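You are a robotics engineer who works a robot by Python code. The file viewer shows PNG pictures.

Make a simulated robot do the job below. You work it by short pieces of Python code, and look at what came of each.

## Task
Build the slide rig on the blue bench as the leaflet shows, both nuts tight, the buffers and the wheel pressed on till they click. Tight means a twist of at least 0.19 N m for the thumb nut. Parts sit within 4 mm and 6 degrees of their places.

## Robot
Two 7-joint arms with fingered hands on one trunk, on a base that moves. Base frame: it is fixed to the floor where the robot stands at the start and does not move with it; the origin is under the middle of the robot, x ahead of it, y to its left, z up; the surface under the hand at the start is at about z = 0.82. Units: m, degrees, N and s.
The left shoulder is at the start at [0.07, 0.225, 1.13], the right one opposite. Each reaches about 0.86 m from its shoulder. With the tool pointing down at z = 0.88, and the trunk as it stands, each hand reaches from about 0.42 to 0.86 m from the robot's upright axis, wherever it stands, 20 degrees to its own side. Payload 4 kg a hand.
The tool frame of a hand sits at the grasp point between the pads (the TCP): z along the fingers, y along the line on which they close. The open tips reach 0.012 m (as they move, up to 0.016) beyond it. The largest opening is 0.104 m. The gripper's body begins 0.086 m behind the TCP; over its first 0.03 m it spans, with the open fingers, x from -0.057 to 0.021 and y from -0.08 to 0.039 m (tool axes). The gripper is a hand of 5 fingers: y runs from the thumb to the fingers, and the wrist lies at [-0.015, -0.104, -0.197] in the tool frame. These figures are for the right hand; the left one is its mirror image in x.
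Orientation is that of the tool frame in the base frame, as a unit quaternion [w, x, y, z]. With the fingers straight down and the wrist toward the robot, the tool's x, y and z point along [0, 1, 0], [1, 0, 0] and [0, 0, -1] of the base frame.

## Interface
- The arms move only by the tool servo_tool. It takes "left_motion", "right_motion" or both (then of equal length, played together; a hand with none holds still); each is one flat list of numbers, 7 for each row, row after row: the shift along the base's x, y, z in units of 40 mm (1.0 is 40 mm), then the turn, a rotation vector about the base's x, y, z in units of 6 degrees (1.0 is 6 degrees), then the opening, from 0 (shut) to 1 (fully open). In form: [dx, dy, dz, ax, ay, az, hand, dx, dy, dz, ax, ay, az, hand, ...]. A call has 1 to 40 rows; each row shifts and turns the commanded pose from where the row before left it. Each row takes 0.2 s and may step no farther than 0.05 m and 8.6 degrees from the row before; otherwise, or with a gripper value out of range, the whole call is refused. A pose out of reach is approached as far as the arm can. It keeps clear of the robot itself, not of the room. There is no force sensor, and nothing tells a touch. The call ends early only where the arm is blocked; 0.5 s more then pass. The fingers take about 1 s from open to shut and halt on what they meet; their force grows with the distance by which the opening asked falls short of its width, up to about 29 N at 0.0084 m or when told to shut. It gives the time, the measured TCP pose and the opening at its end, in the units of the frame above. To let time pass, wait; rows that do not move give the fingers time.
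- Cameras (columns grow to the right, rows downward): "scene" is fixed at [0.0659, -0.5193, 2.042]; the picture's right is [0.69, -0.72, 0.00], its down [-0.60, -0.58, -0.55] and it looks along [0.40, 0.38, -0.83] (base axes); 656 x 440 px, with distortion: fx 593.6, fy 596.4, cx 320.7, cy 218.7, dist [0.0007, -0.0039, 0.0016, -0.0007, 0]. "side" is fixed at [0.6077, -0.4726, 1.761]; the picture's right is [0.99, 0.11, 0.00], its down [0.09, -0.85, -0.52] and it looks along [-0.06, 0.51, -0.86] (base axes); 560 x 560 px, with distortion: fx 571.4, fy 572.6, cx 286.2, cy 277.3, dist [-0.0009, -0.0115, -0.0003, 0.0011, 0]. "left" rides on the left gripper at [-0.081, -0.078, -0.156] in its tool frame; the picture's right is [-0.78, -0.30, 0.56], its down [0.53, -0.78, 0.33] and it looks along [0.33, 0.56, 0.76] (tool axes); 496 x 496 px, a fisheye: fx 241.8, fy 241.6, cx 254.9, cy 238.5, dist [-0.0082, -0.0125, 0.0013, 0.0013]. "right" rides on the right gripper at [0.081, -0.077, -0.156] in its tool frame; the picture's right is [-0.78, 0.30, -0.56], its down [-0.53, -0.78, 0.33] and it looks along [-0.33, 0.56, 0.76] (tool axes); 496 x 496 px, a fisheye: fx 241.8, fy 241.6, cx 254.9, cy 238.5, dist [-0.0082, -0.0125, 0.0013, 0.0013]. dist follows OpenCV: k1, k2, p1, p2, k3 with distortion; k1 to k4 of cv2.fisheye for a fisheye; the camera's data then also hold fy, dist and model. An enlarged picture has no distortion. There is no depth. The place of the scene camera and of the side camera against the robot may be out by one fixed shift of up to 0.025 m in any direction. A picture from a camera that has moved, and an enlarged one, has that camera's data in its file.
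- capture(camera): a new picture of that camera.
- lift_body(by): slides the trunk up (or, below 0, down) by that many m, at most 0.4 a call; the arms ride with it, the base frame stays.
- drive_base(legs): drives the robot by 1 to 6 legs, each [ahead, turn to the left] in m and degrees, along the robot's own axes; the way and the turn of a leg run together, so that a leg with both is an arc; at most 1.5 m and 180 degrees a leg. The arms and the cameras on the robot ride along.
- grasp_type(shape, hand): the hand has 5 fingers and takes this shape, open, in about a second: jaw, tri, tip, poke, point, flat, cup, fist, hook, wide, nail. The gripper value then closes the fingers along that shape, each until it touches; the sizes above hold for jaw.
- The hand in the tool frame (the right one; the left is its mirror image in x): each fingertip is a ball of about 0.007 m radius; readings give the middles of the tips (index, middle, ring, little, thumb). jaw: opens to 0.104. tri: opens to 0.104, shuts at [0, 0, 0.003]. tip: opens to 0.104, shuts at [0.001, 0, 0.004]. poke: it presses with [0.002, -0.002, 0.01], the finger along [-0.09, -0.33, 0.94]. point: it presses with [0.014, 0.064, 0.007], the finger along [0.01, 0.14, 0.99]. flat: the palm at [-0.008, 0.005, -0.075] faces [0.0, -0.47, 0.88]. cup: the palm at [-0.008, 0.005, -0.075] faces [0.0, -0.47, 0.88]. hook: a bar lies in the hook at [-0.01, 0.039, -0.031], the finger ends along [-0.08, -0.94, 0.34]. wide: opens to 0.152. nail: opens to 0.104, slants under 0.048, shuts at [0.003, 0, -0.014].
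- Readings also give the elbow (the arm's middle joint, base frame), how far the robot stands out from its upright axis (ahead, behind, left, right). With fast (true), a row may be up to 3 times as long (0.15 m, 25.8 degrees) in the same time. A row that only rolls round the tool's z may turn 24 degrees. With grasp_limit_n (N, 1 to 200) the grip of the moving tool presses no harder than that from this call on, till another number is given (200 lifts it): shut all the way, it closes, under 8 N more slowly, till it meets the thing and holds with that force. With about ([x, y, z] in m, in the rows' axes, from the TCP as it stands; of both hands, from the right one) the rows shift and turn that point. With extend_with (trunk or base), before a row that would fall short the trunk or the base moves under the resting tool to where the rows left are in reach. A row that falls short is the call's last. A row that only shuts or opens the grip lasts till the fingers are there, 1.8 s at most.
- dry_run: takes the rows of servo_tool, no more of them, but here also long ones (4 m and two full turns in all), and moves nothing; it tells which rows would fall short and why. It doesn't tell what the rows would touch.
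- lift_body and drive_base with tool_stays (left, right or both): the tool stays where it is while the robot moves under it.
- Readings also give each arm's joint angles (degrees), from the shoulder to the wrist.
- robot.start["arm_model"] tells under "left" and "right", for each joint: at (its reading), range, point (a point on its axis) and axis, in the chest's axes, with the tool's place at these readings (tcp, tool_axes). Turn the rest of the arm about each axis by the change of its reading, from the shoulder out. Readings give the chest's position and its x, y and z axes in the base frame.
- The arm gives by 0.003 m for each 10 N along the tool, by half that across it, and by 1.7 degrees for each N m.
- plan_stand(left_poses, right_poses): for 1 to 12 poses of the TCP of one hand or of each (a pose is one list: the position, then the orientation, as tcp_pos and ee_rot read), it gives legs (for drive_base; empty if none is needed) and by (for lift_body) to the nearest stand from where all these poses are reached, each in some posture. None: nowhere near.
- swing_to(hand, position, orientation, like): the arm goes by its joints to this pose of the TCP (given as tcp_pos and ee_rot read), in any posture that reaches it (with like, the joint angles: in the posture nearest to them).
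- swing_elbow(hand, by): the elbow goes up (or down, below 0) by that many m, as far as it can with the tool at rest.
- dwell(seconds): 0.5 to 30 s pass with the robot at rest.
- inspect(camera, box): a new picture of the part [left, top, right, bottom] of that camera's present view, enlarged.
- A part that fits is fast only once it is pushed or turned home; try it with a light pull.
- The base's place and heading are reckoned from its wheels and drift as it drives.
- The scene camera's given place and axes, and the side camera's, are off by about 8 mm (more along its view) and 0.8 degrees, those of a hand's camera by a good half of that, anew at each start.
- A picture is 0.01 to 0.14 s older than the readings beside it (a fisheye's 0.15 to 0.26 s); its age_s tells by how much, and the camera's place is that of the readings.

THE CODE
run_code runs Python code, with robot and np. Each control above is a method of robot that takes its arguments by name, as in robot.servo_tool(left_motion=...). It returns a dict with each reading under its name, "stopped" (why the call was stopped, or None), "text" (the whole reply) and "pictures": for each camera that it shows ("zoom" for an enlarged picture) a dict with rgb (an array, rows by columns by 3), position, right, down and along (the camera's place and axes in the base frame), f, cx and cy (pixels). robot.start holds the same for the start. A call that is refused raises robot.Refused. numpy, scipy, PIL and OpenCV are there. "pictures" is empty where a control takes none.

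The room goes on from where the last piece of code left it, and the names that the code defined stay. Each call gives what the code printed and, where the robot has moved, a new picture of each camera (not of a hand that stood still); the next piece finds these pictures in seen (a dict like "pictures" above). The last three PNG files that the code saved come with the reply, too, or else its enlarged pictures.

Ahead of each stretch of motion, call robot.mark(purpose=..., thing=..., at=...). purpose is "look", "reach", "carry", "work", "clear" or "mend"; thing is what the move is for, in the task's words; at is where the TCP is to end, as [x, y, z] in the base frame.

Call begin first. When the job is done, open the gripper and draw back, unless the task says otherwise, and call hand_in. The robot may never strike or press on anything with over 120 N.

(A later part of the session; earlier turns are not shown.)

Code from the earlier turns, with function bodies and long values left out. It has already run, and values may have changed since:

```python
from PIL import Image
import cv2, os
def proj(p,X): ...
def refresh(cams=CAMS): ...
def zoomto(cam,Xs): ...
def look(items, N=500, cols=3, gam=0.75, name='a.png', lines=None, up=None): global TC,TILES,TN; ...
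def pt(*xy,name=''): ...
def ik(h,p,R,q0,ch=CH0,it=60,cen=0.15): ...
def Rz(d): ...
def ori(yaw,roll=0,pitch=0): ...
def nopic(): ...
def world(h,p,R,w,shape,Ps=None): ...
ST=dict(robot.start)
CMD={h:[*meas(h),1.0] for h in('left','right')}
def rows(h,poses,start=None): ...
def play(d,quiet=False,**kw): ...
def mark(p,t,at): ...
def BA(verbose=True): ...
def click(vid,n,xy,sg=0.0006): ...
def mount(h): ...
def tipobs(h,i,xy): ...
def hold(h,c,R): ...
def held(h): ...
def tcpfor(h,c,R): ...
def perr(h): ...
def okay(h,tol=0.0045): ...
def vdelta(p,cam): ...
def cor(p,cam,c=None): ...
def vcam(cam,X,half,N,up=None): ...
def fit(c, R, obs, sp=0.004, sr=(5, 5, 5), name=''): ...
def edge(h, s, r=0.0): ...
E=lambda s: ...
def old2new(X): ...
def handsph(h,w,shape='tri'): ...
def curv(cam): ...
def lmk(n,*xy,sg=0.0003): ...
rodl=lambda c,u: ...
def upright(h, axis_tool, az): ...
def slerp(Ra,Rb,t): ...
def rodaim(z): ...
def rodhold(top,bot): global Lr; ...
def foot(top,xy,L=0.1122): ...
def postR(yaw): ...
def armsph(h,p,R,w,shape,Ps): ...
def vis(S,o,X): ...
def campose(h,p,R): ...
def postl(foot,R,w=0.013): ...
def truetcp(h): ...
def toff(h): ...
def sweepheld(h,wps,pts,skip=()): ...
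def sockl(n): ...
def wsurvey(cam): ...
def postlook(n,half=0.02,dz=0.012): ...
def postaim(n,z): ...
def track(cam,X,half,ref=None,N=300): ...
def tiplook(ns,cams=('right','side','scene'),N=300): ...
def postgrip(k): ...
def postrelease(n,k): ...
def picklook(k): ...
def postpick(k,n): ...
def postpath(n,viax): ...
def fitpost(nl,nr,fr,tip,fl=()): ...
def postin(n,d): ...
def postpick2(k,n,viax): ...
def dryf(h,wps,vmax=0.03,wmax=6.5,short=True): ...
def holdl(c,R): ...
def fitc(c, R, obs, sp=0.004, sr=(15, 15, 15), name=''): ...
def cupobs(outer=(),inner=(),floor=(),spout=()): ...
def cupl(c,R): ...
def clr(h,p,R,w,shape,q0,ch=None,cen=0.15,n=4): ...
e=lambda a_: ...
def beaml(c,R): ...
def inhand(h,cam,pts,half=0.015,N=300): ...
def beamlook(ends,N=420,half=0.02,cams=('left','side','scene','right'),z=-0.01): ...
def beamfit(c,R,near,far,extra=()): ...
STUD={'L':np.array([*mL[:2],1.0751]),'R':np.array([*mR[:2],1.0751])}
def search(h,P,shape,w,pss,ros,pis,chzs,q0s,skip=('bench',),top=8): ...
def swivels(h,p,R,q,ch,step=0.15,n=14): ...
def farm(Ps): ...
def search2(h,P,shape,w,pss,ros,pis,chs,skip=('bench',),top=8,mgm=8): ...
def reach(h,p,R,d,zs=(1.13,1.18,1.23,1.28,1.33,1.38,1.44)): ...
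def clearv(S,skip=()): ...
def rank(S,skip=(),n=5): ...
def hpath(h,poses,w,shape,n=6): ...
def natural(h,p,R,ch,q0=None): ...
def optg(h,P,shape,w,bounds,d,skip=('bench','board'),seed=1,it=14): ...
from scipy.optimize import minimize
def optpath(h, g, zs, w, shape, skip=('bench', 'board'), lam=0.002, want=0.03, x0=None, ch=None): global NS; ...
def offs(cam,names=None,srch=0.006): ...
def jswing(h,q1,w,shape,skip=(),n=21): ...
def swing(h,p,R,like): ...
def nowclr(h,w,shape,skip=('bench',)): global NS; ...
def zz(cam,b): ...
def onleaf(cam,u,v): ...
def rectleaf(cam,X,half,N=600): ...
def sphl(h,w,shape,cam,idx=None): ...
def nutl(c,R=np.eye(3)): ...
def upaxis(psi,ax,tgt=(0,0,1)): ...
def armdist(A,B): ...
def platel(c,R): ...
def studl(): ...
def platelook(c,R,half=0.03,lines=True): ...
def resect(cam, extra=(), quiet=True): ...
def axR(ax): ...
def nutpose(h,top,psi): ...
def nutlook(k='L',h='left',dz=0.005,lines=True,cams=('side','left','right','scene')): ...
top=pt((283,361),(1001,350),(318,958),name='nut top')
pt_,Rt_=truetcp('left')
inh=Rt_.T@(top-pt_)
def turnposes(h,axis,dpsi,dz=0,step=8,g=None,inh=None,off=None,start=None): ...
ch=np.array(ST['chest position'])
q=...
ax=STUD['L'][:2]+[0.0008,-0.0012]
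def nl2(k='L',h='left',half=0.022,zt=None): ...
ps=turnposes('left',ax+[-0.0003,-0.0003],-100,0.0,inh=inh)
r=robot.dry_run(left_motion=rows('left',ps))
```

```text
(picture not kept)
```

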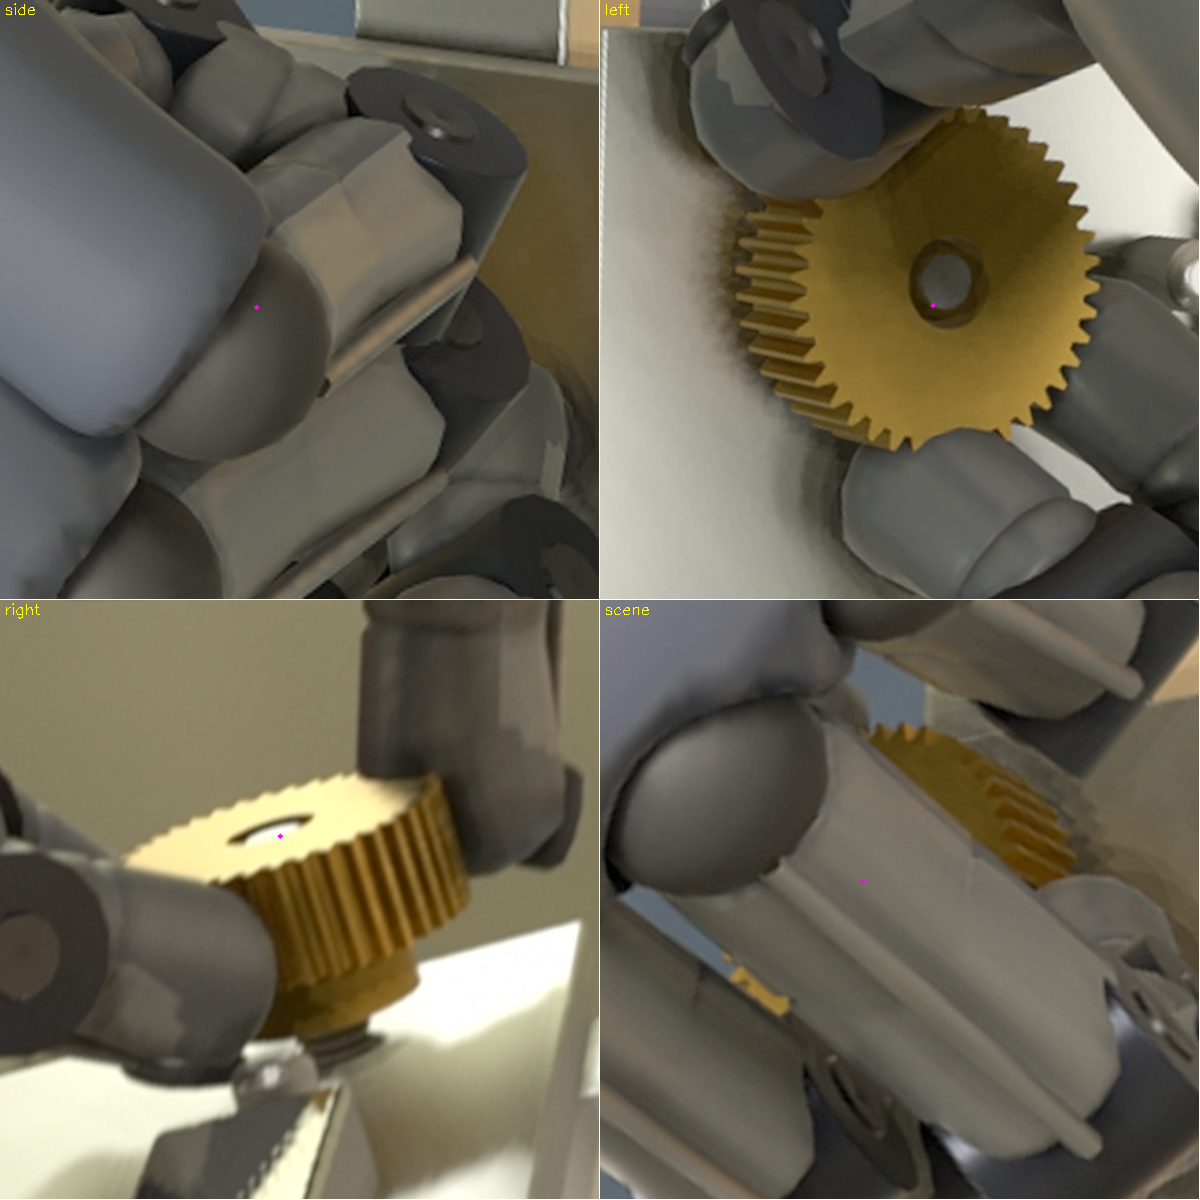

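```python
def psi_of(R): return np.degrees(np.arctan2(R[1,1],R[0,1]))
def rollposes(p,a,b,g,step):
    n=int(np.ceil(abs(b-a)/step))+1;w=np.ones(n);w[0]=0.5;w[-1]=0.5
    return [(np.array(p),ori(a+(b-a)*t),g) for t in np.cumsum(w)/w.sum()]
def regrip(h,xy,z,a,up=0.006,go_=0.30):
    p0,Ra,_=CMD[h];b=psi_of(Ra);pu=np.array([xy[0],xy[1],max(z,p0[2])+up]);pd=np.array([xy[0],xy[1],z])
    return [(p0,Ra,go_),(pu,ori(b),go_)]+rollposes(pu,b,a,go_,21)+[(pd+[0,0,0.002],ori(a),go_),(pd,ori(a),go_),(pd,ori(a),0.0)]
xyL=STUD['L'][:2]+[0.0013,-0.0016]
ps=regrip('left',xyL,1.0755,40,up=0.007);ps2=rollposes(ps[-1][0],40,-148,0.0,14)
r=robot.dry_run(left_motion=rows('left',ps+ps2));print(len(ps),len(ps2),r['text'][:200])
if 'every row' in r['text']:
    play({'left':ps});print(ST['left_fingertips'])
    nl2()
```

```text
15 15 every row is in reach
left fingertips at the last pose, as now bent (base frame): [[0.464, 0.109, 1.072], [0.473, 0.093, 1.072], [0.497, 0.089, 1.141], [0.505, 0.08, 1.147], [0.495, 0.117, 1.073]]
t=422.7 left tcp [0.4793 0.1062 1.0751] err mm [-1.6  0.3 -0.4] rot [0.  0.  0.2] w 0.0172 q [  72   24 -109  128   41 -113  146] chest z 1.435
[[-0.0091, 0.0159, 0.0036], [0.0092, 0.0163, 0.0037], [0.0252, -0.0064, -0.0604], [0.0364, -0.0066, -0.0662], [-0.0001, -0.016, 0.0027]]
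left resect n 8 d [-0.85  0.7  -1.08 -0.03 -0.02 -0.07] rms 0.02
right resect n 17 d [-0.51  0.54 -1.39 -0.04  0.01 -0.02] rms 0.03
left true-cmd [-2.2  1.4  0.6] read-cmd [-1.6  0.3 -0.4]
at 423 s; pictures: scene, left, side, n.png, a.png
```

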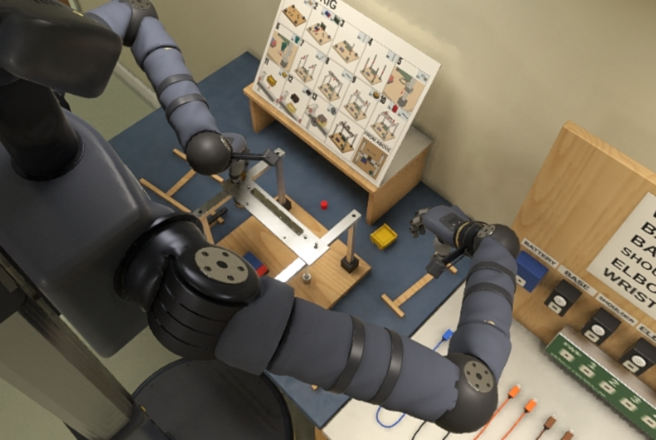

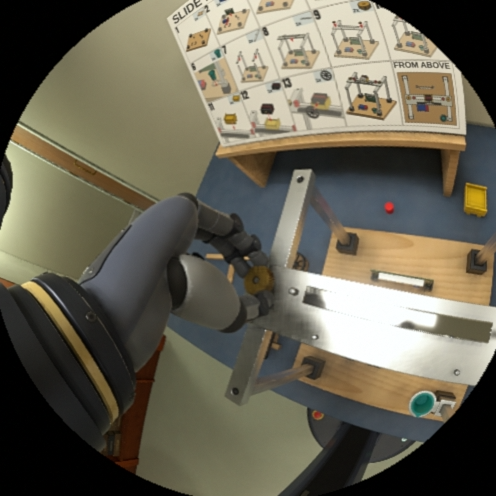

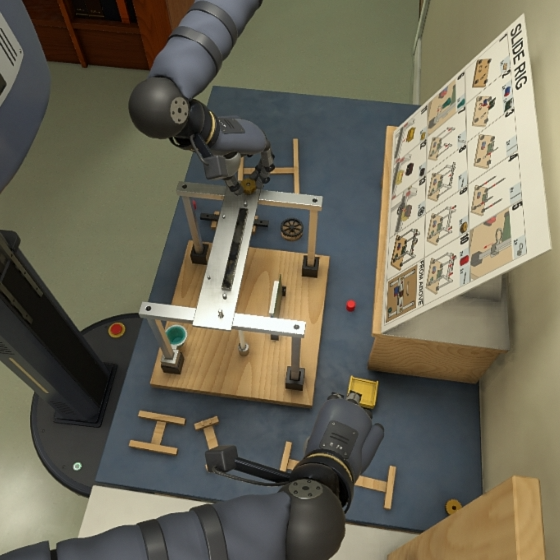

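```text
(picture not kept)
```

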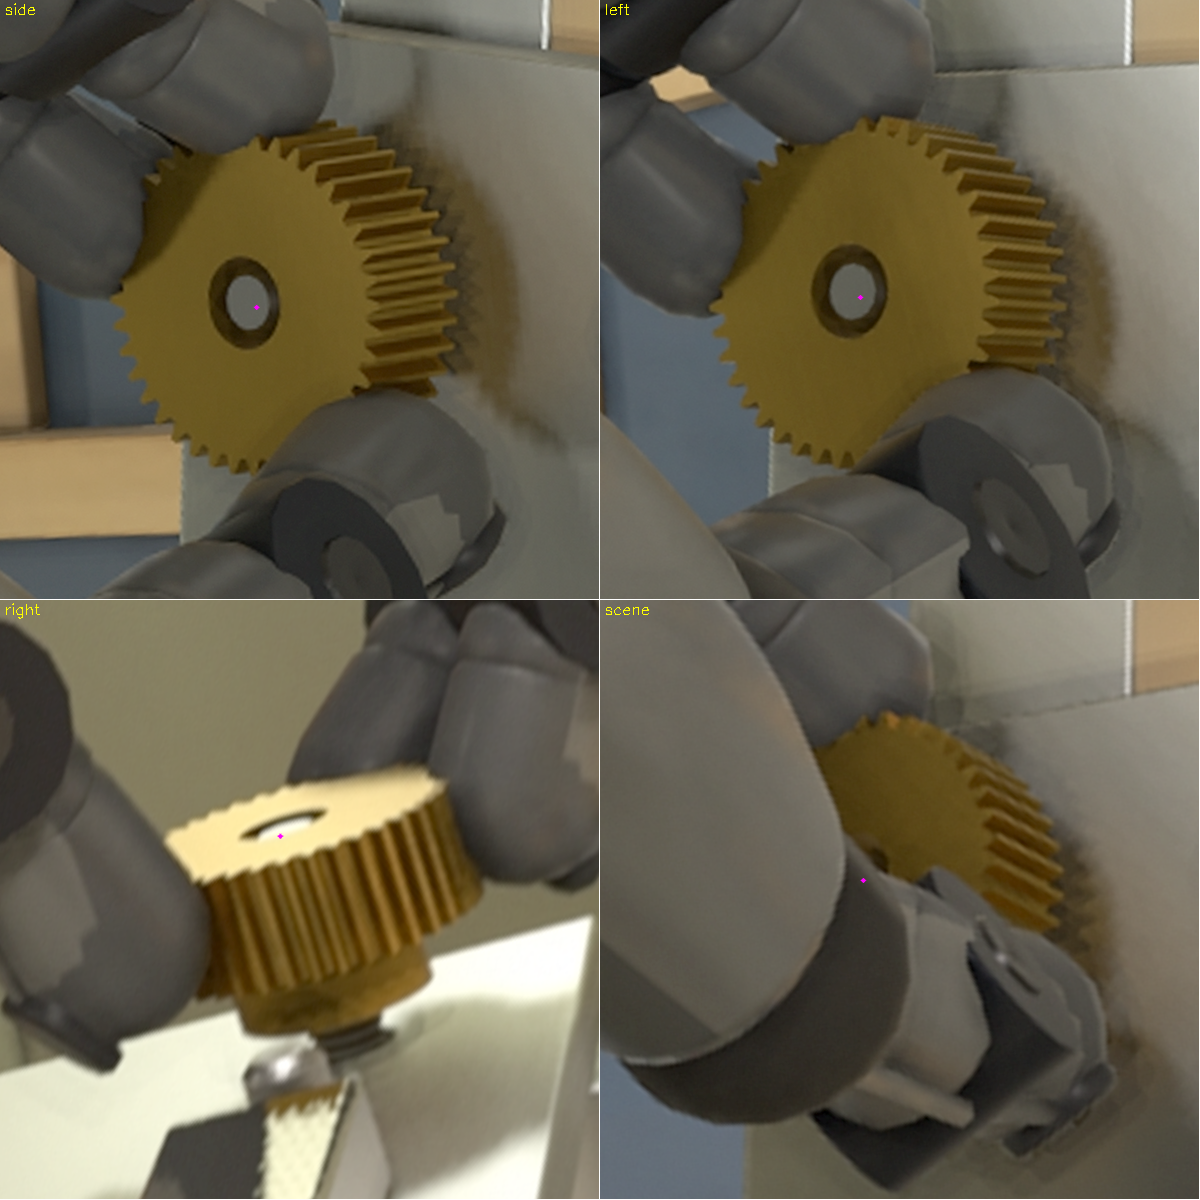

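```python
xyL=STUD['L'][:2]+[0.0011,-0.0014]
play({'left':rollposes(CMD['left'][0],40,-148,0.0,14)});okay('left')
ps=regrip('left',xyL,1.0755,40);play({'left':ps});okay('left')
play({'left':rollposes(CMD['left'][0],40,-148,0.0,14)});okay('left')
ps=regrip('left',xyL,1.0752,40);play({'left':ps});okay('left')
nl2()
```

```text
t=426.7 left tcp [0.4793 0.1063 1.0748] err mm [-1.6  0.4 -0.7] rot [-0.1  0.1 -0.1] w 0.0175 q [  88   35 -117  102  124  -62  -99] chest z 1.4365
t=432.3 left tcp [0.4797 0.1066 1.0749] err mm [-1.   0.4 -0.6] rot [ 0.   0.  -0.2] w 0.0171 q [  72   25 -109  128   41 -112  146] chest z 1.4337
t=436.4 left tcp [0.4793 0.109  1.0753] err mm [-1.4  2.8 -0.2] rot [-0.2  0.1  0.3] w 0.0168 q [  88   36 -116  102  124  -62  -98] chest z 1.4339
t=442.3 left tcp [0.4787 0.1082 1.0758] err mm [-2.   2.   0.6] rot [ 0.1 -0.2 -0.2] w 0.0161 q [  72   25 -109  129   40 -112  146] chest z 1.435
left resect n 8 d [-0.26  1.22 -0.91 -0.01 -0.04 -0.02] rms 0.03
right resect n 17 d [-0.51  0.74 -1.61 -0.03  0.02 -0.02] rms 0.03
left true-cmd [-2.1  2.3  1.2] read-cmd [-2.   2.   0.6]
at 442 s; pictures: scene, side, n.png, a.png
```

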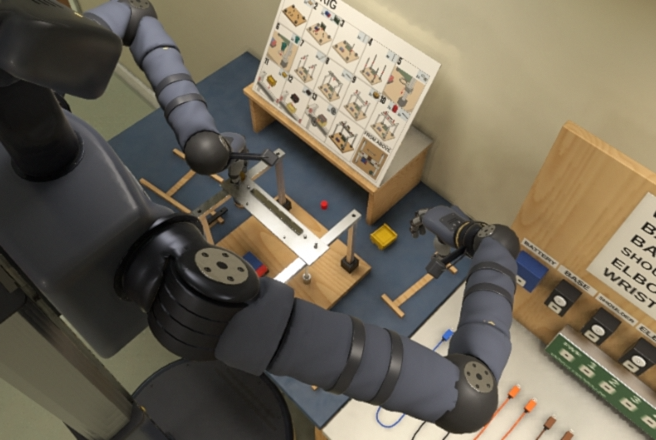

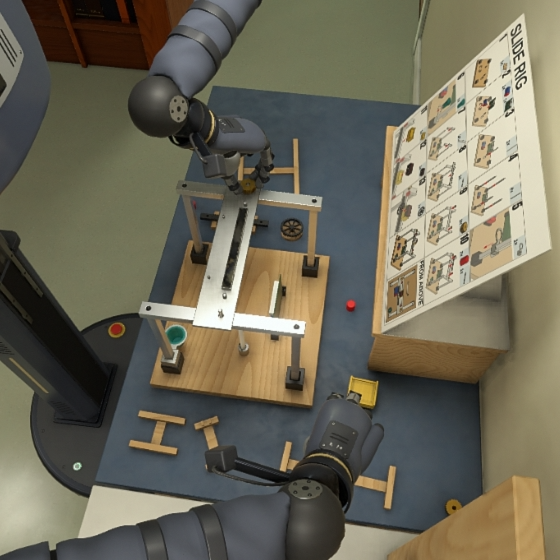

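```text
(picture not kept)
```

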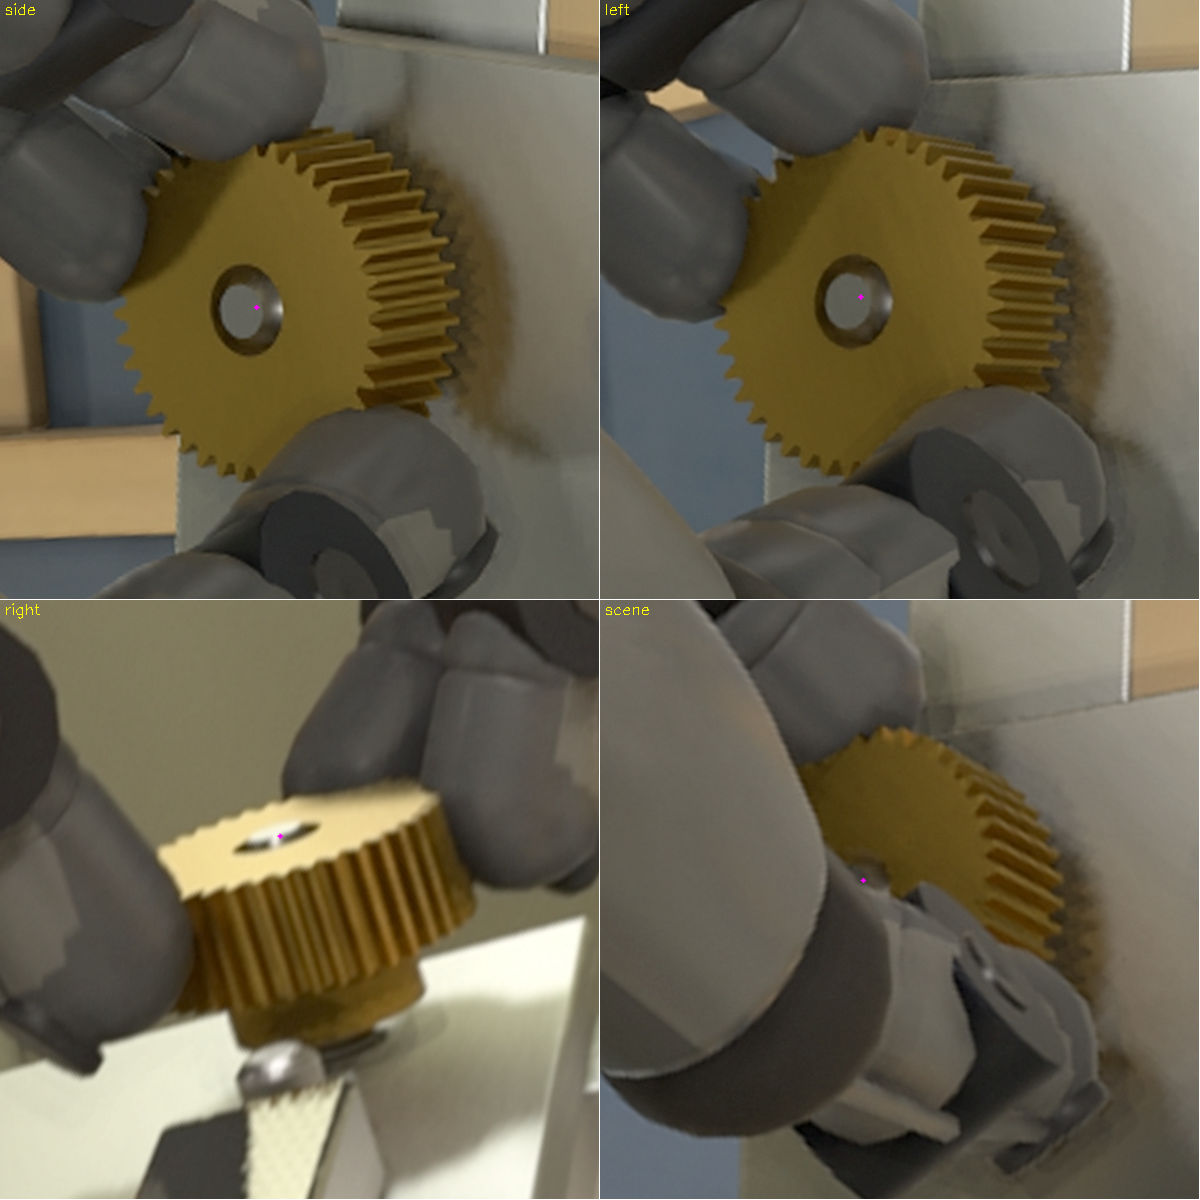

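```python
xyL=STUD['L'][:2]+[0.0012,-0.0018]
for z in(1.0746,1.0742,1.0739):
    play({'left':rollposes(CMD['left'][0],40,-148,0.0,15)});okay('left')
    play({'left':regrip('left',xyL,z,40,up=0.007)});okay('left')
nl2()
```

```text
t=446.1 left tcp [0.4801 0.1087 1.0753] err mm [-0.5  2.5  0.1] rot [ 0.  -0.2  0.1] w 0.0175 q [  88   35 -116  102  123  -62  -98] chest z 1.4345
t=451.7 left tcp [0.4804 0.107  1.0746] err mm [-0.4  1.2  0. ] rot [-0.  -0.1 -0.2] w 0.0162 q [  71   25 -108  128   40 -113  146] chest z 1.4345
t=455.6 left tcp [0.4803 0.107  1.0736] err mm [-0.5  1.2 -1. ] rot [-0.2 -0.1 -0.2] w 0.0174 q [  87   35 -116  102  122  -62  -99] chest z 1.4383
t=461.2 left tcp [0.4802 0.1068 1.0727] err mm [-0.5  1.  -1.5] rot [ 0.   0.1 -0.2] w 0.0181 q [  69   25 -108  128   38 -113  144] chest z 1.4398
t=465.6 left tcp [0.4804 0.1082 1.0738] err mm [-0.4  2.4 -0.4] rot [-0.2  0.1  0.4] w 0.016 q [  86   36 -116  102  122  -62  -99] chest z 1.4404
t=471.2 left tcp [0.481  0.1075 1.074 ] err mm [0.2 1.7 0.1] rot [0.  0.  0.1] w 0.0179 q [  71   25 -108  128   40 -112  146] chest z 1.4362
left resect n 8 d [-0.26  1.17 -1.07 -0.01 -0.02  0.01] rms 0.03
right resect n 17 d [-0.46  1.03 -1.54 -0.03  0.02 -0.  ] rms 0.03
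left true-cmd [-1.6  1.3  1.7] read-cmd [0.2 1.7 0.1]
at 471 s; pictures: scene, side, n.png, a.png
```

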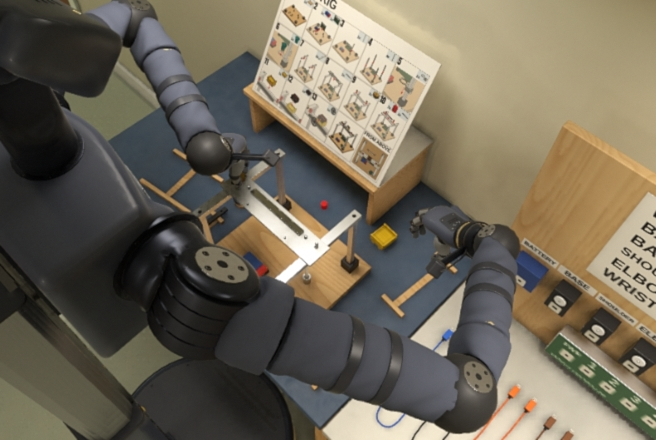

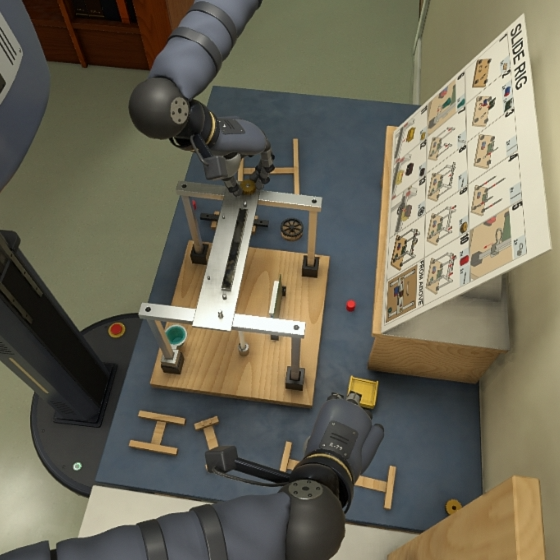

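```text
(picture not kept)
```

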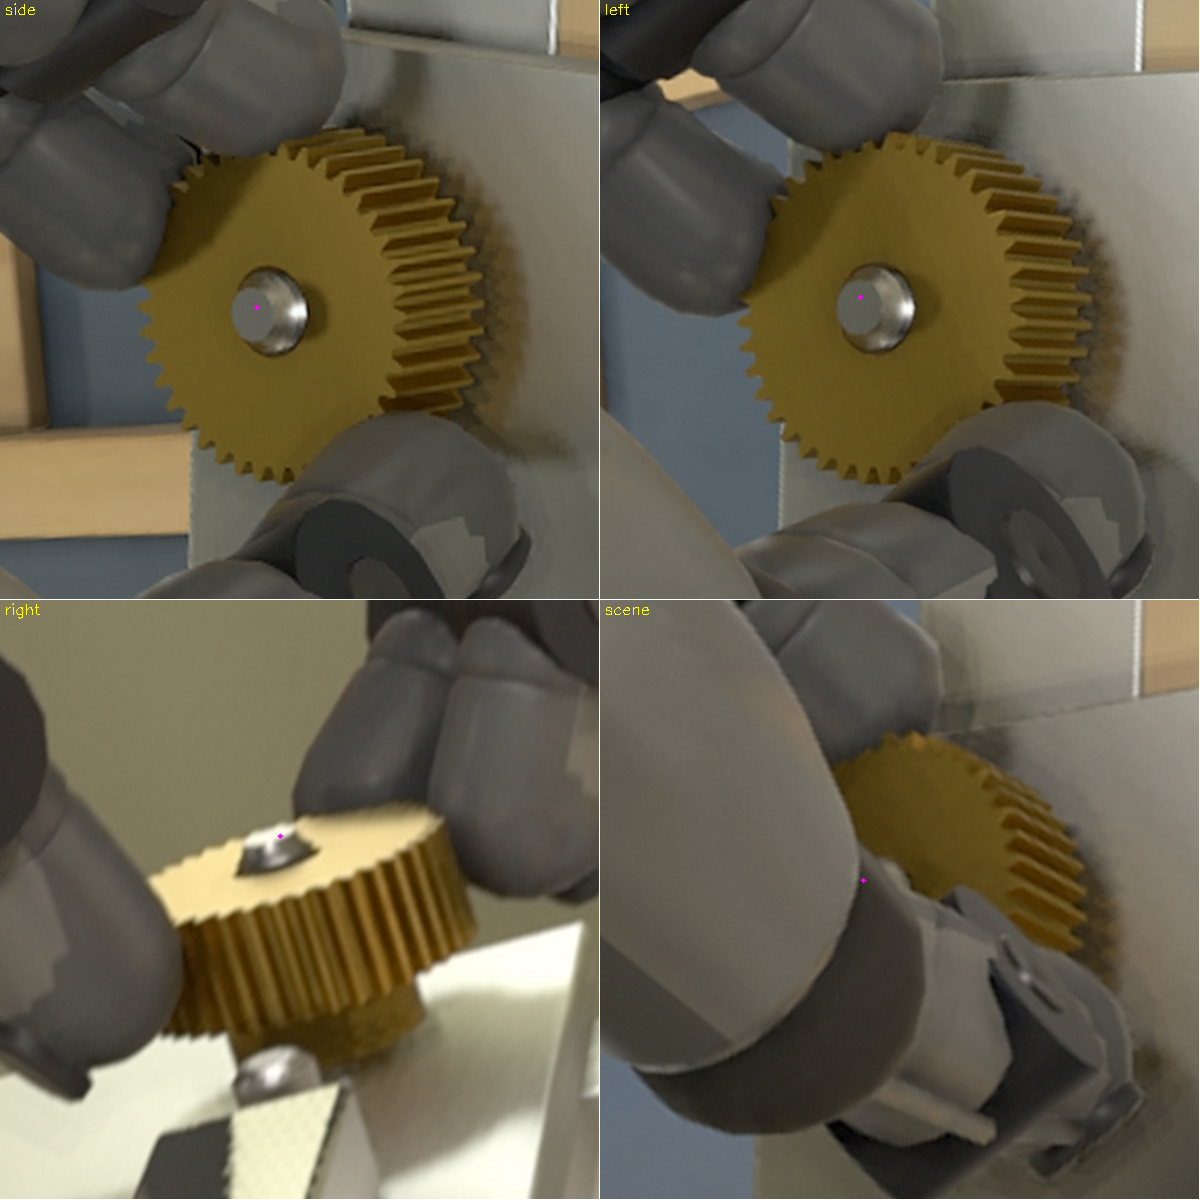

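```python
def teeth(h,k,cam,zt,N=40,ctr=None,draw=False):
    # phase of the knurl's teeth (deg, mod 360/N) seen by cam, on the plane of the nut's top
    C=np.r_[STUD[k][:2],zt] if ctr is None else np.array(ctr);g=np.linspace(-0.016,0.016,321);xx,yy=np.meshgrid(g,g)
    G=np.stack([C[0]-yy,C[1]-xx,np.full_like(xx,zt)],-1);z=zoomto(cam,G[::80,::80]);m=proj(cor(z,cam),G).astype(np.float32)
    return cv2.remap(z['rgb'],m[...,0],m[...,1],cv2.INTER_CUBIC)
INH=[zz('left',[235,256,287,308])]
p=CMD['left'][0]
play({'left':rollposes(p,40,-45,0.0,12)});okay('left');robot.dwell(seconds=0.5) if False else None
refresh();INH.append(zz('left',[235,256,287,308]))
play({'left':rollposes(p,-45,-148,0.0,12)});okay('left')
refresh();INH.append(zz('left',[235,256,287,308]))
nl2();Image.fromarray((255*(np.hstack(INH)/255.)**0.7).astype(np.uint8)).save('b.png')
```

```text
t=474.1 left tcp [0.4798 0.1074 1.0747] err mm [-1.   1.6  0.8] rot [ 0.  -0.4  0.2] w 0.0162 q [  85   50 -125  133   21  -45   69] chest z 1.4401
t=477.0 left tcp [0.4798 0.1082 1.0744] err mm [-1.   2.4  0.5] rot [-0.4  0.1 -0.3] w 0.0167 q [  88   35 -117  102  124  -62  -99] chest z 1.4379
left resect n 2 d [-0.16 -0.73  0.37  0.06 -0.09 -0.49] rms 0.19
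right resect n 17 d [-0.29  1.61 -1.43 -0.01  0.02 -0.  ] rms 0.03
left true-cmd [-1.3  1.1  1.2] read-cmd [-1.   2.4  0.5]
at 477 s; pictures: scene, left, side, n.png, a.png, b.png
```

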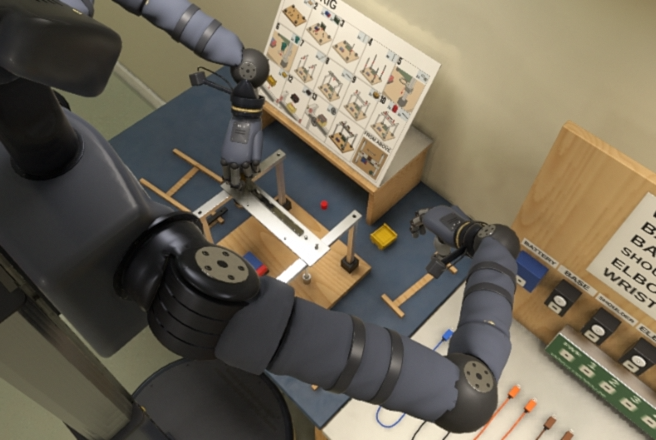

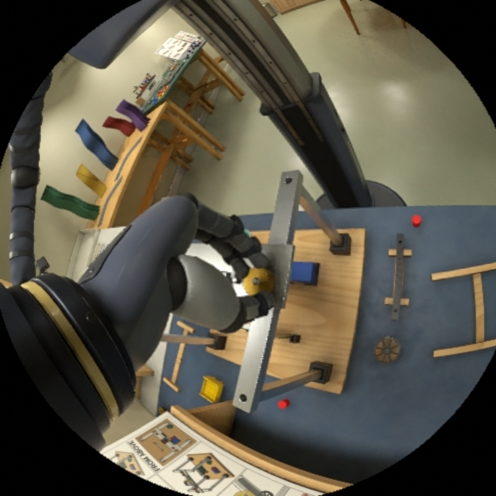

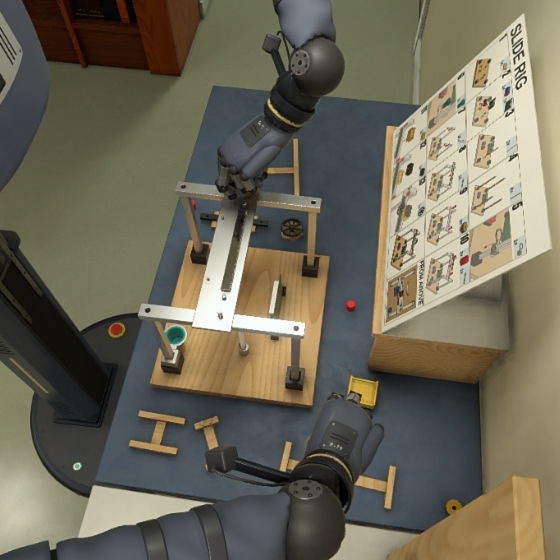

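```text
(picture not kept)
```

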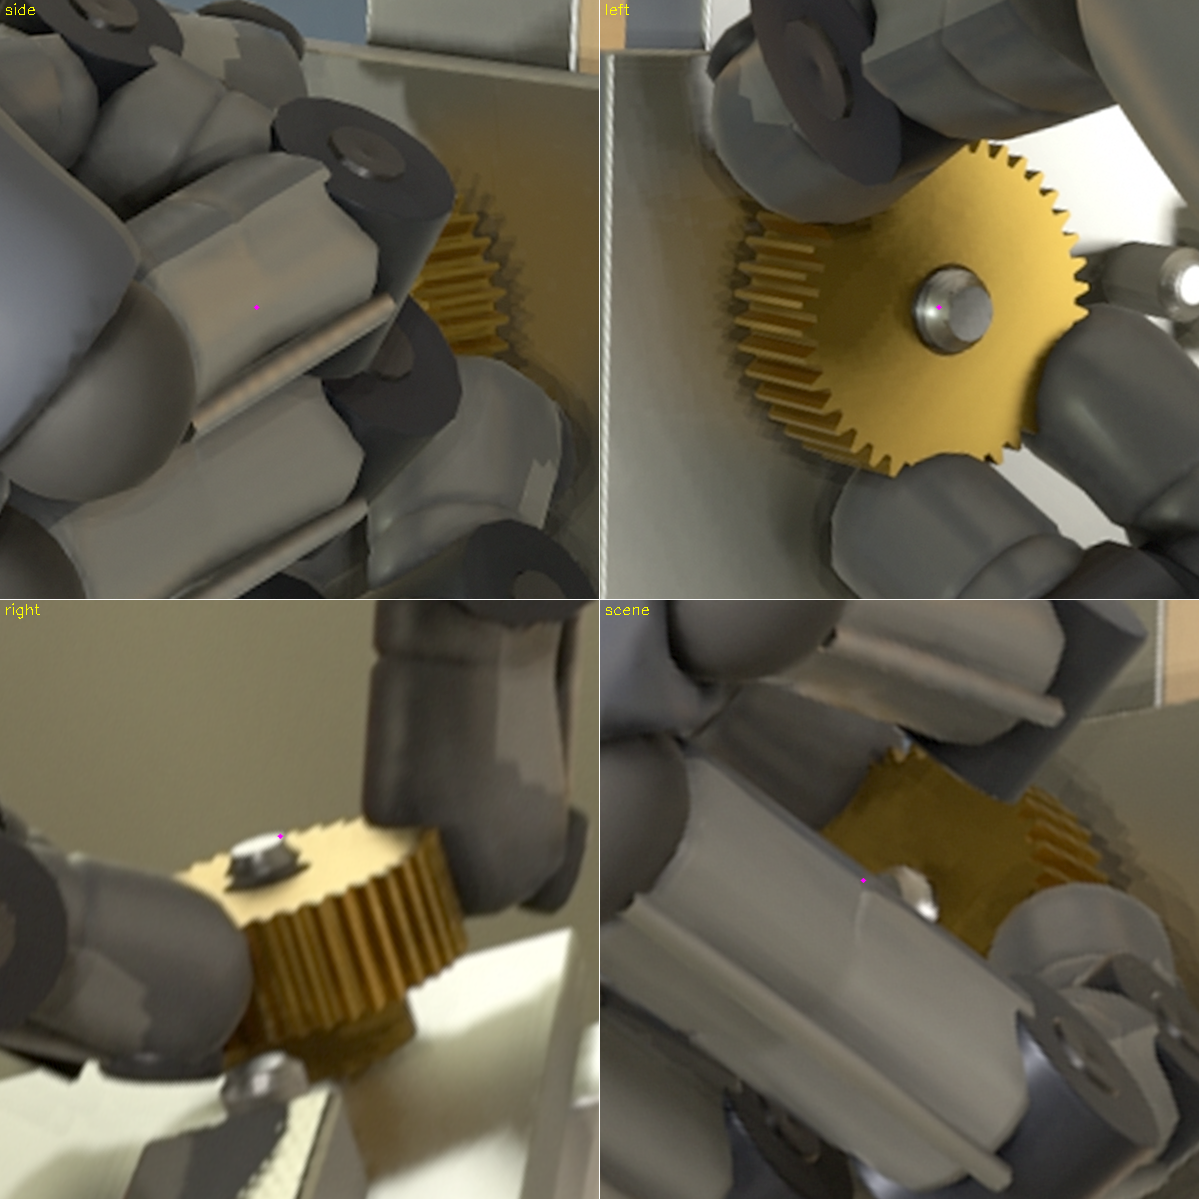

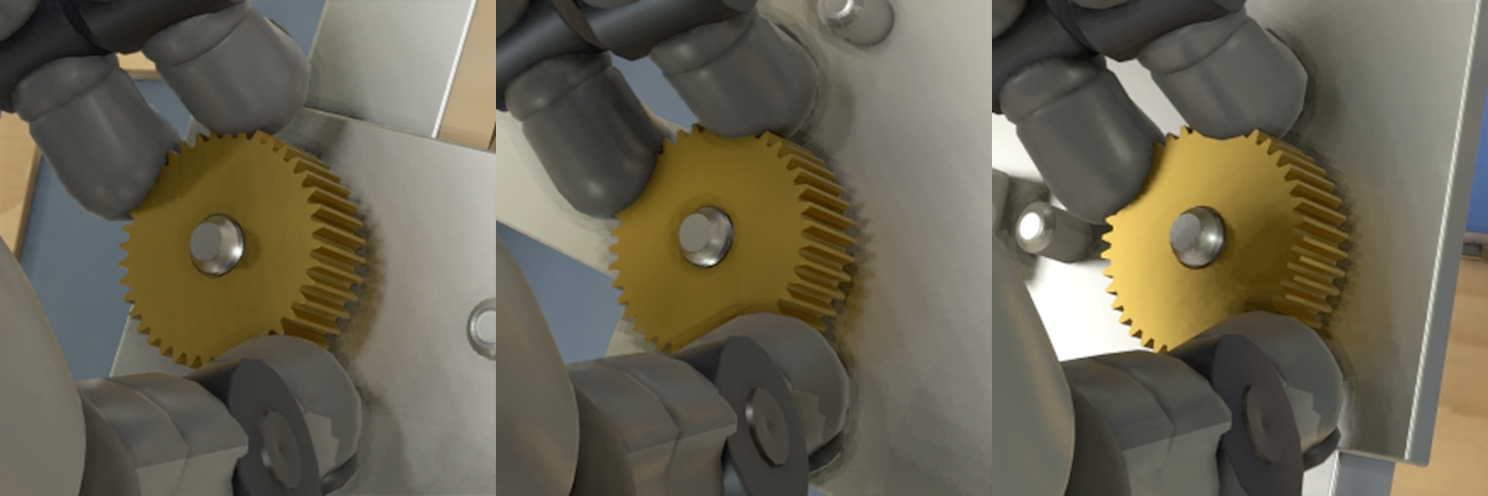

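```python
xyL=STUD['L'][:2]+[0.0013,-0.0016]
play({'left':regrip('left',xyL,1.0730,40,up=0.007)});okay('left')
refresh();INH=[zz('left',[240,260,280,300])];p=CMD['left'][0]
play({'left':rollposes(p,40,-45,0.0,12)});okay('left')
refresh();INH.append(zz('left',[240,260,280,300]))
nl2();Image.fromarray((255*(np.hstack(INH)/255.)**0.7).astype(np.uint8)).save('b.png')
```

```text
t=482.7 left tcp [0.4791 0.1078 1.0725] err mm [-1.8  1.9 -0.5] rot [-0.1  0.2  0.1] w 0.0162 q [  70   25 -109  128   39 -112  146] chest z 1.4382
t=485.0 left tcp [0.4796 0.1076 1.0732] err mm [-1.3  1.6  0.2] rot [-0.2 -0.2  0.2] w 0.0148 q [  85   51 -125  133   21  -44   69] chest z 1.4387
left resect n 11 d [ 1.32  0.65 -1.48 -0.17 -0.14 -0.18] rms 0.1
right resect n 17 d [-0.48  0.84 -1.5  -0.06  0.01  0.02] rms 0.03
left true-cmd [-1.8  2.1 -0.3] read-cmd [-1.3  1.6  0.2]
at 485 s; pictures: scene, left, side, n.png, a.png, b.png
```

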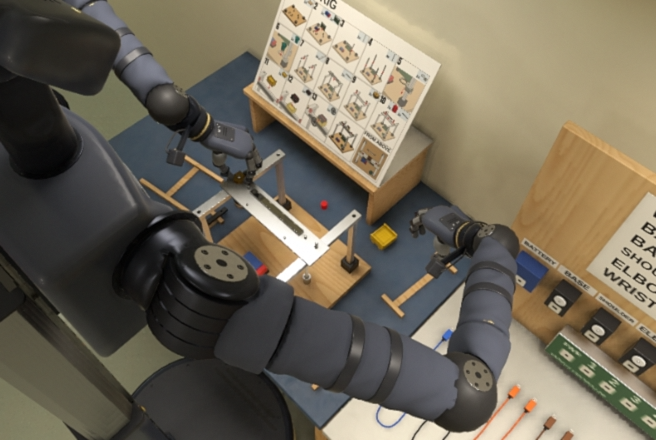

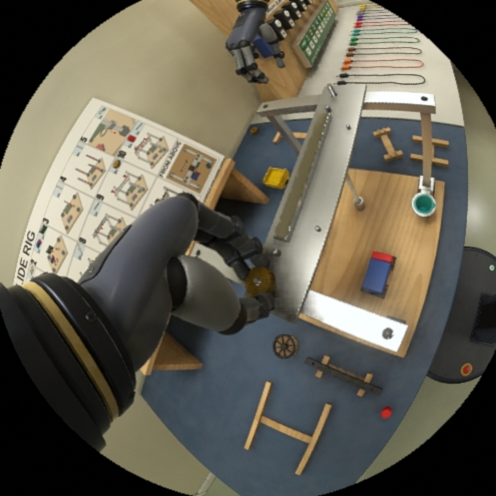

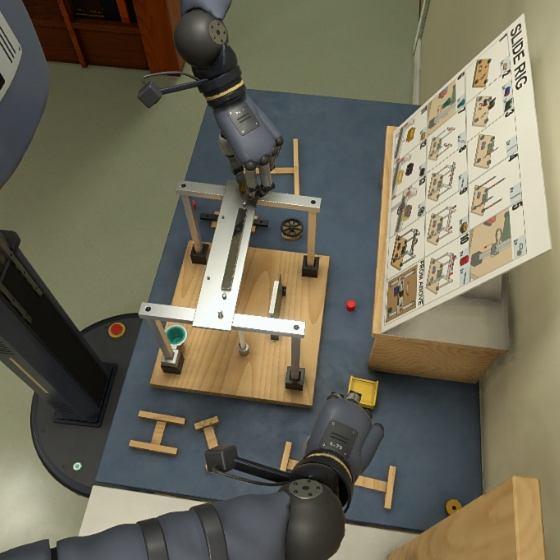

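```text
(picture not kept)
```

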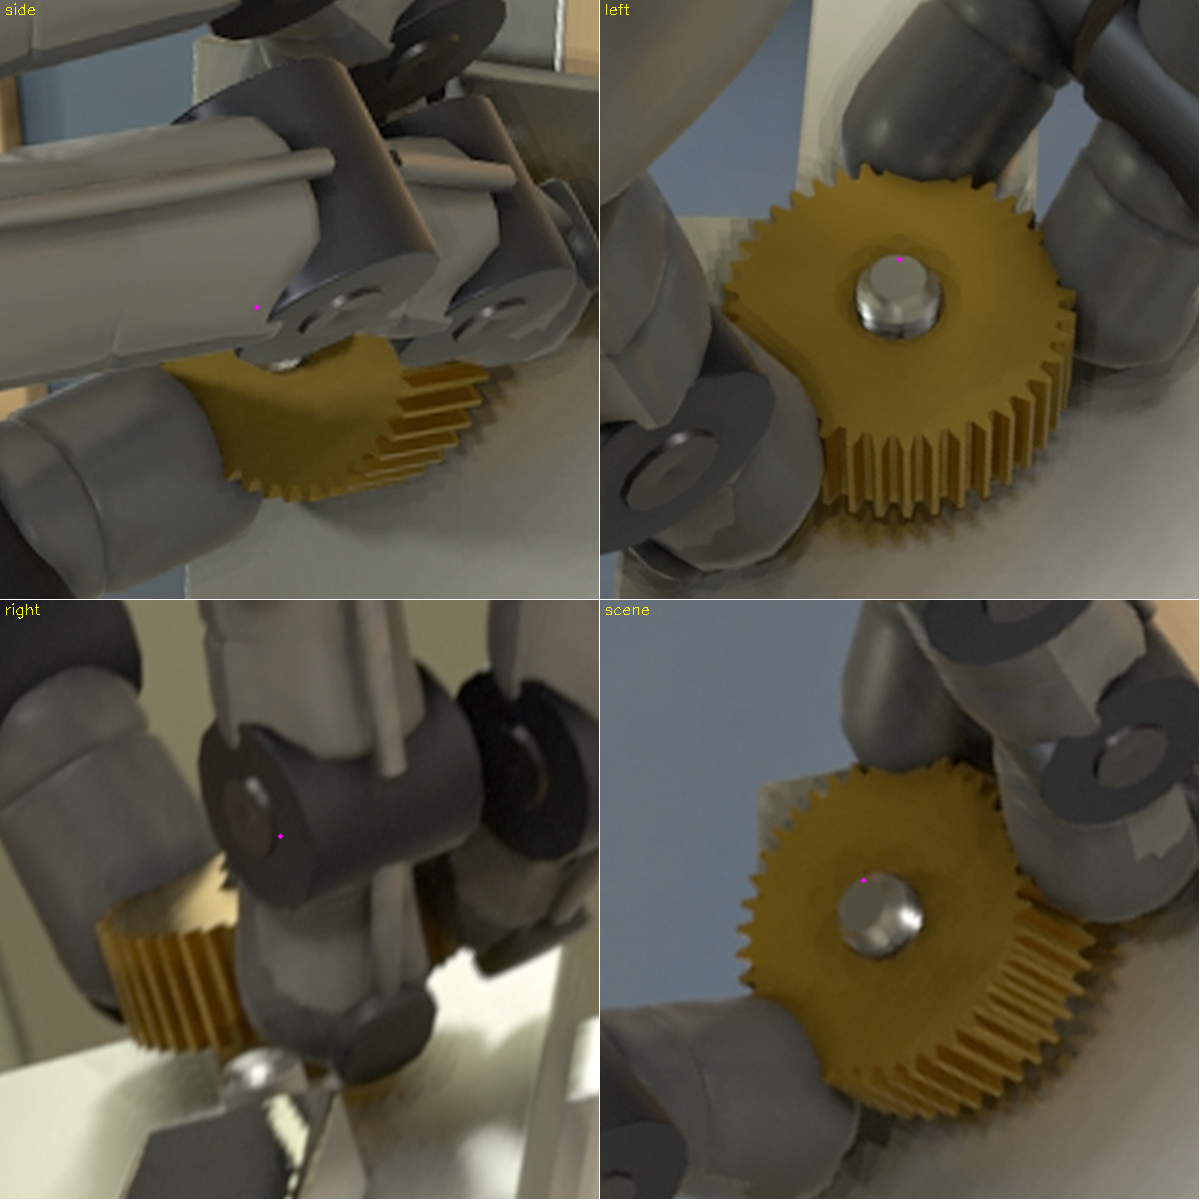

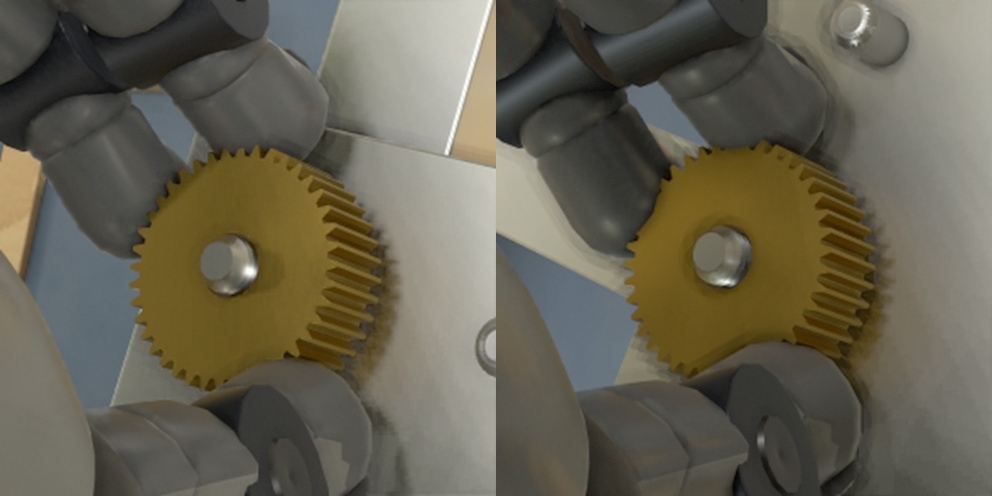

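```python
xyL=STUD['L'][:2]+[0.0021,-0.0016]
ps=regrip('left',xyL,1.0716,40,up=0.004)
play({'left':ps},grasp_limit_n=13);okay('left')
def rectz(cam,C,half=0.017,N=341):
    g=np.linspace(-half,half,N);xx,yy=np.meshgrid(g,g);G=np.stack([C[0]-yy,C[1]-xx,np.full_like(xx,C[2])],-1)
    z=zoomto(cam,G[::85,::85]);m=proj(cor(z,cam),G).astype(np.float32);return cv2.remap(z['rgb'],m[...,0],m[...,1],cv2.INTER_CUBIC)
def knurl(cam,k,zt=1.0722,c0=None):
    C=np.r_[STUD[k][:2],zt];im=rectz(cam,C);f=im.astype(np.float32);Y=(f[...,0]-f[...,2])/(f.sum(2)+20);Gs=cv2.GaussianBlur(np.log(f.sum(2)+20),(0,0),0.8)
    th=np.radians(np.arange(0,360,0.5));Ym=cv2.GaussianBlur(Y,(0,0),1)
    def ring(I,cx,cy,r): return cv2.remap(I,(cx-r*np.sin(th)).astype(np.float32)[None],(cy-r*np.cos(th)).astype(np.float32)[None],cv2.INTER_LINEAR)[0]
    best=None;win=np.hanning(73);win/=win.sum()
    def amp(cx,cy):
        s=sum(ring(Gs,cx,cy,r) for r in(117,119,121))/3;ok=(ring(Ym,cx,cy,100)>0.2).astype(float);s=s-ndi.gaussian_filter1d(s,12,mode='wrap')
        zc=ndi.convolve1d((s*np.cos(40*th)),win,mode='wrap')+1j*ndi.convolve1d(s*np.sin(40*th),win,mode='wrap');return zc*ok
    def sc(x): zc=amp(*x);zc=zc/np.sqrt(np.abs(zc)+0.01);return -abs((zc**2/(np.abs(zc)+1e-9)).sum())
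    cand=sorted((sc((cx,cy)),cx,cy) for cx in range(140,201,3) for cy in range(140,201,3))[:3]
    r=min((minimize(sc,c[1:],method='Nelder-Mead',options=dict(xatol=0.05,fatol=1e-3)) for c in cand),key=lambda r:r.fun);cx,cy=r.x
    zc=amp(cx,cy);zc=zc/np.sqrt(np.abs(zc)+0.01);ph2=np.angle((zc**2/(np.abs(zc)+1e-9)).sum())/2
    Yr=ring(Ym,cx,cy,119);ok=ring(Ym,cx,cy,100)>0.2;cc=((Yr-ndi.gaussian_filter1d(Yr,12,mode='wrap'))*ok*np.cos(40*th-ph2)).sum();ph=np.degrees(ph2+(np.pi if cc<0 else 0))/40%9
    v=cv2.resize((255*(im/255.)**0.7).astype(np.uint8),None,fx=1.6,fy=1.6,interpolation=cv2.INTER_CUBIC)
    for a in np.radians(ph+9*np.arange(40)): cv2.circle(v,(int(((cx-128*np.sin(a))+0.5)*1.6*16),int(((cy-128*np.cos(a))+0.5)*1.6*16)),24,(255,0,255),-1,cv2.LINE_AA,4)
    cv2.putText(v,f'{cam} {ph:.1f}',(4,16),0,0.6,(255,0,255),2)
    print(cam,'phase',round(ph,2),'centre',round(-(cy-170)/10,2),round(-(cx-170)/10,2),'score',round(-r.fun,1));return v
import scipy.ndimage as ndi
refresh();resect('left');nopic();nopic();KN=[np.hstack([knurl(c,'L') for c in('side','left','scene')])];Image.fromarray(KN[0]).save('a.png')
```

```text
t=489.5 left tcp [0.4804 0.1079 1.0709] err mm [-1.3  1.9 -0.7] rot [0.4 0.2 0.2] w 0.02 q [  69   25 -107  127   38 -113  145] chest z 1.4387
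left resect n 8 d [-0.6   1.32 -0.58 -0.07 -0.   -0.06] rms 0.03
side phase 3.1 centre 0.95 2.19 score 168.5
left phase 3.13 centre 1.28 2.09 score 195.4
scene phase 2.08 centre 1.01 -0.26 score 48.2
at 489 s; pictures: scene, left, side, n.png, a.png
```

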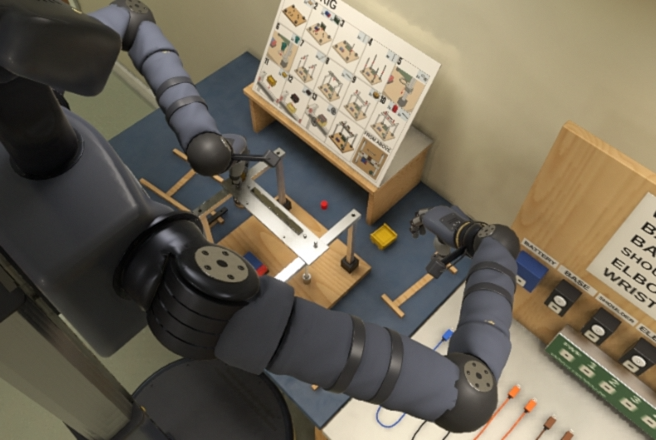

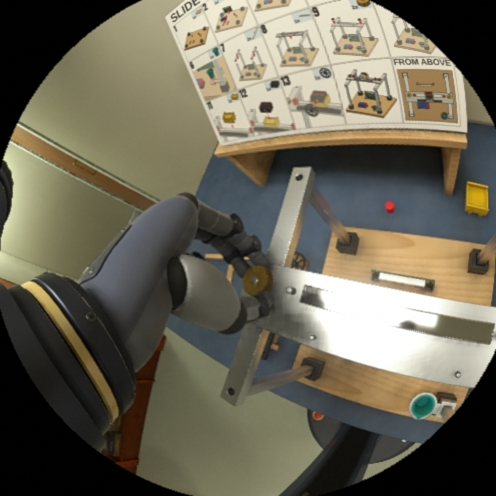

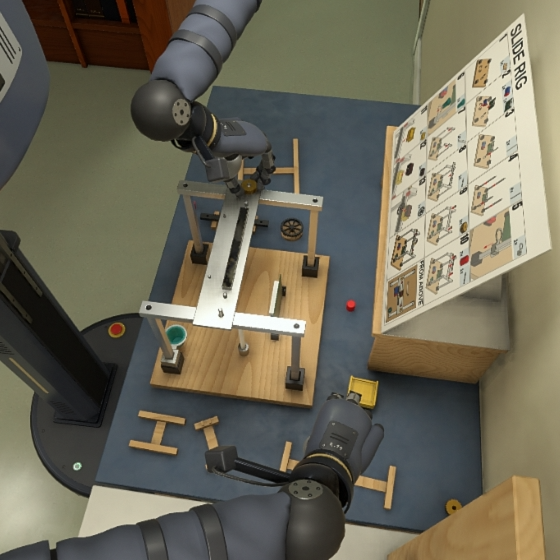

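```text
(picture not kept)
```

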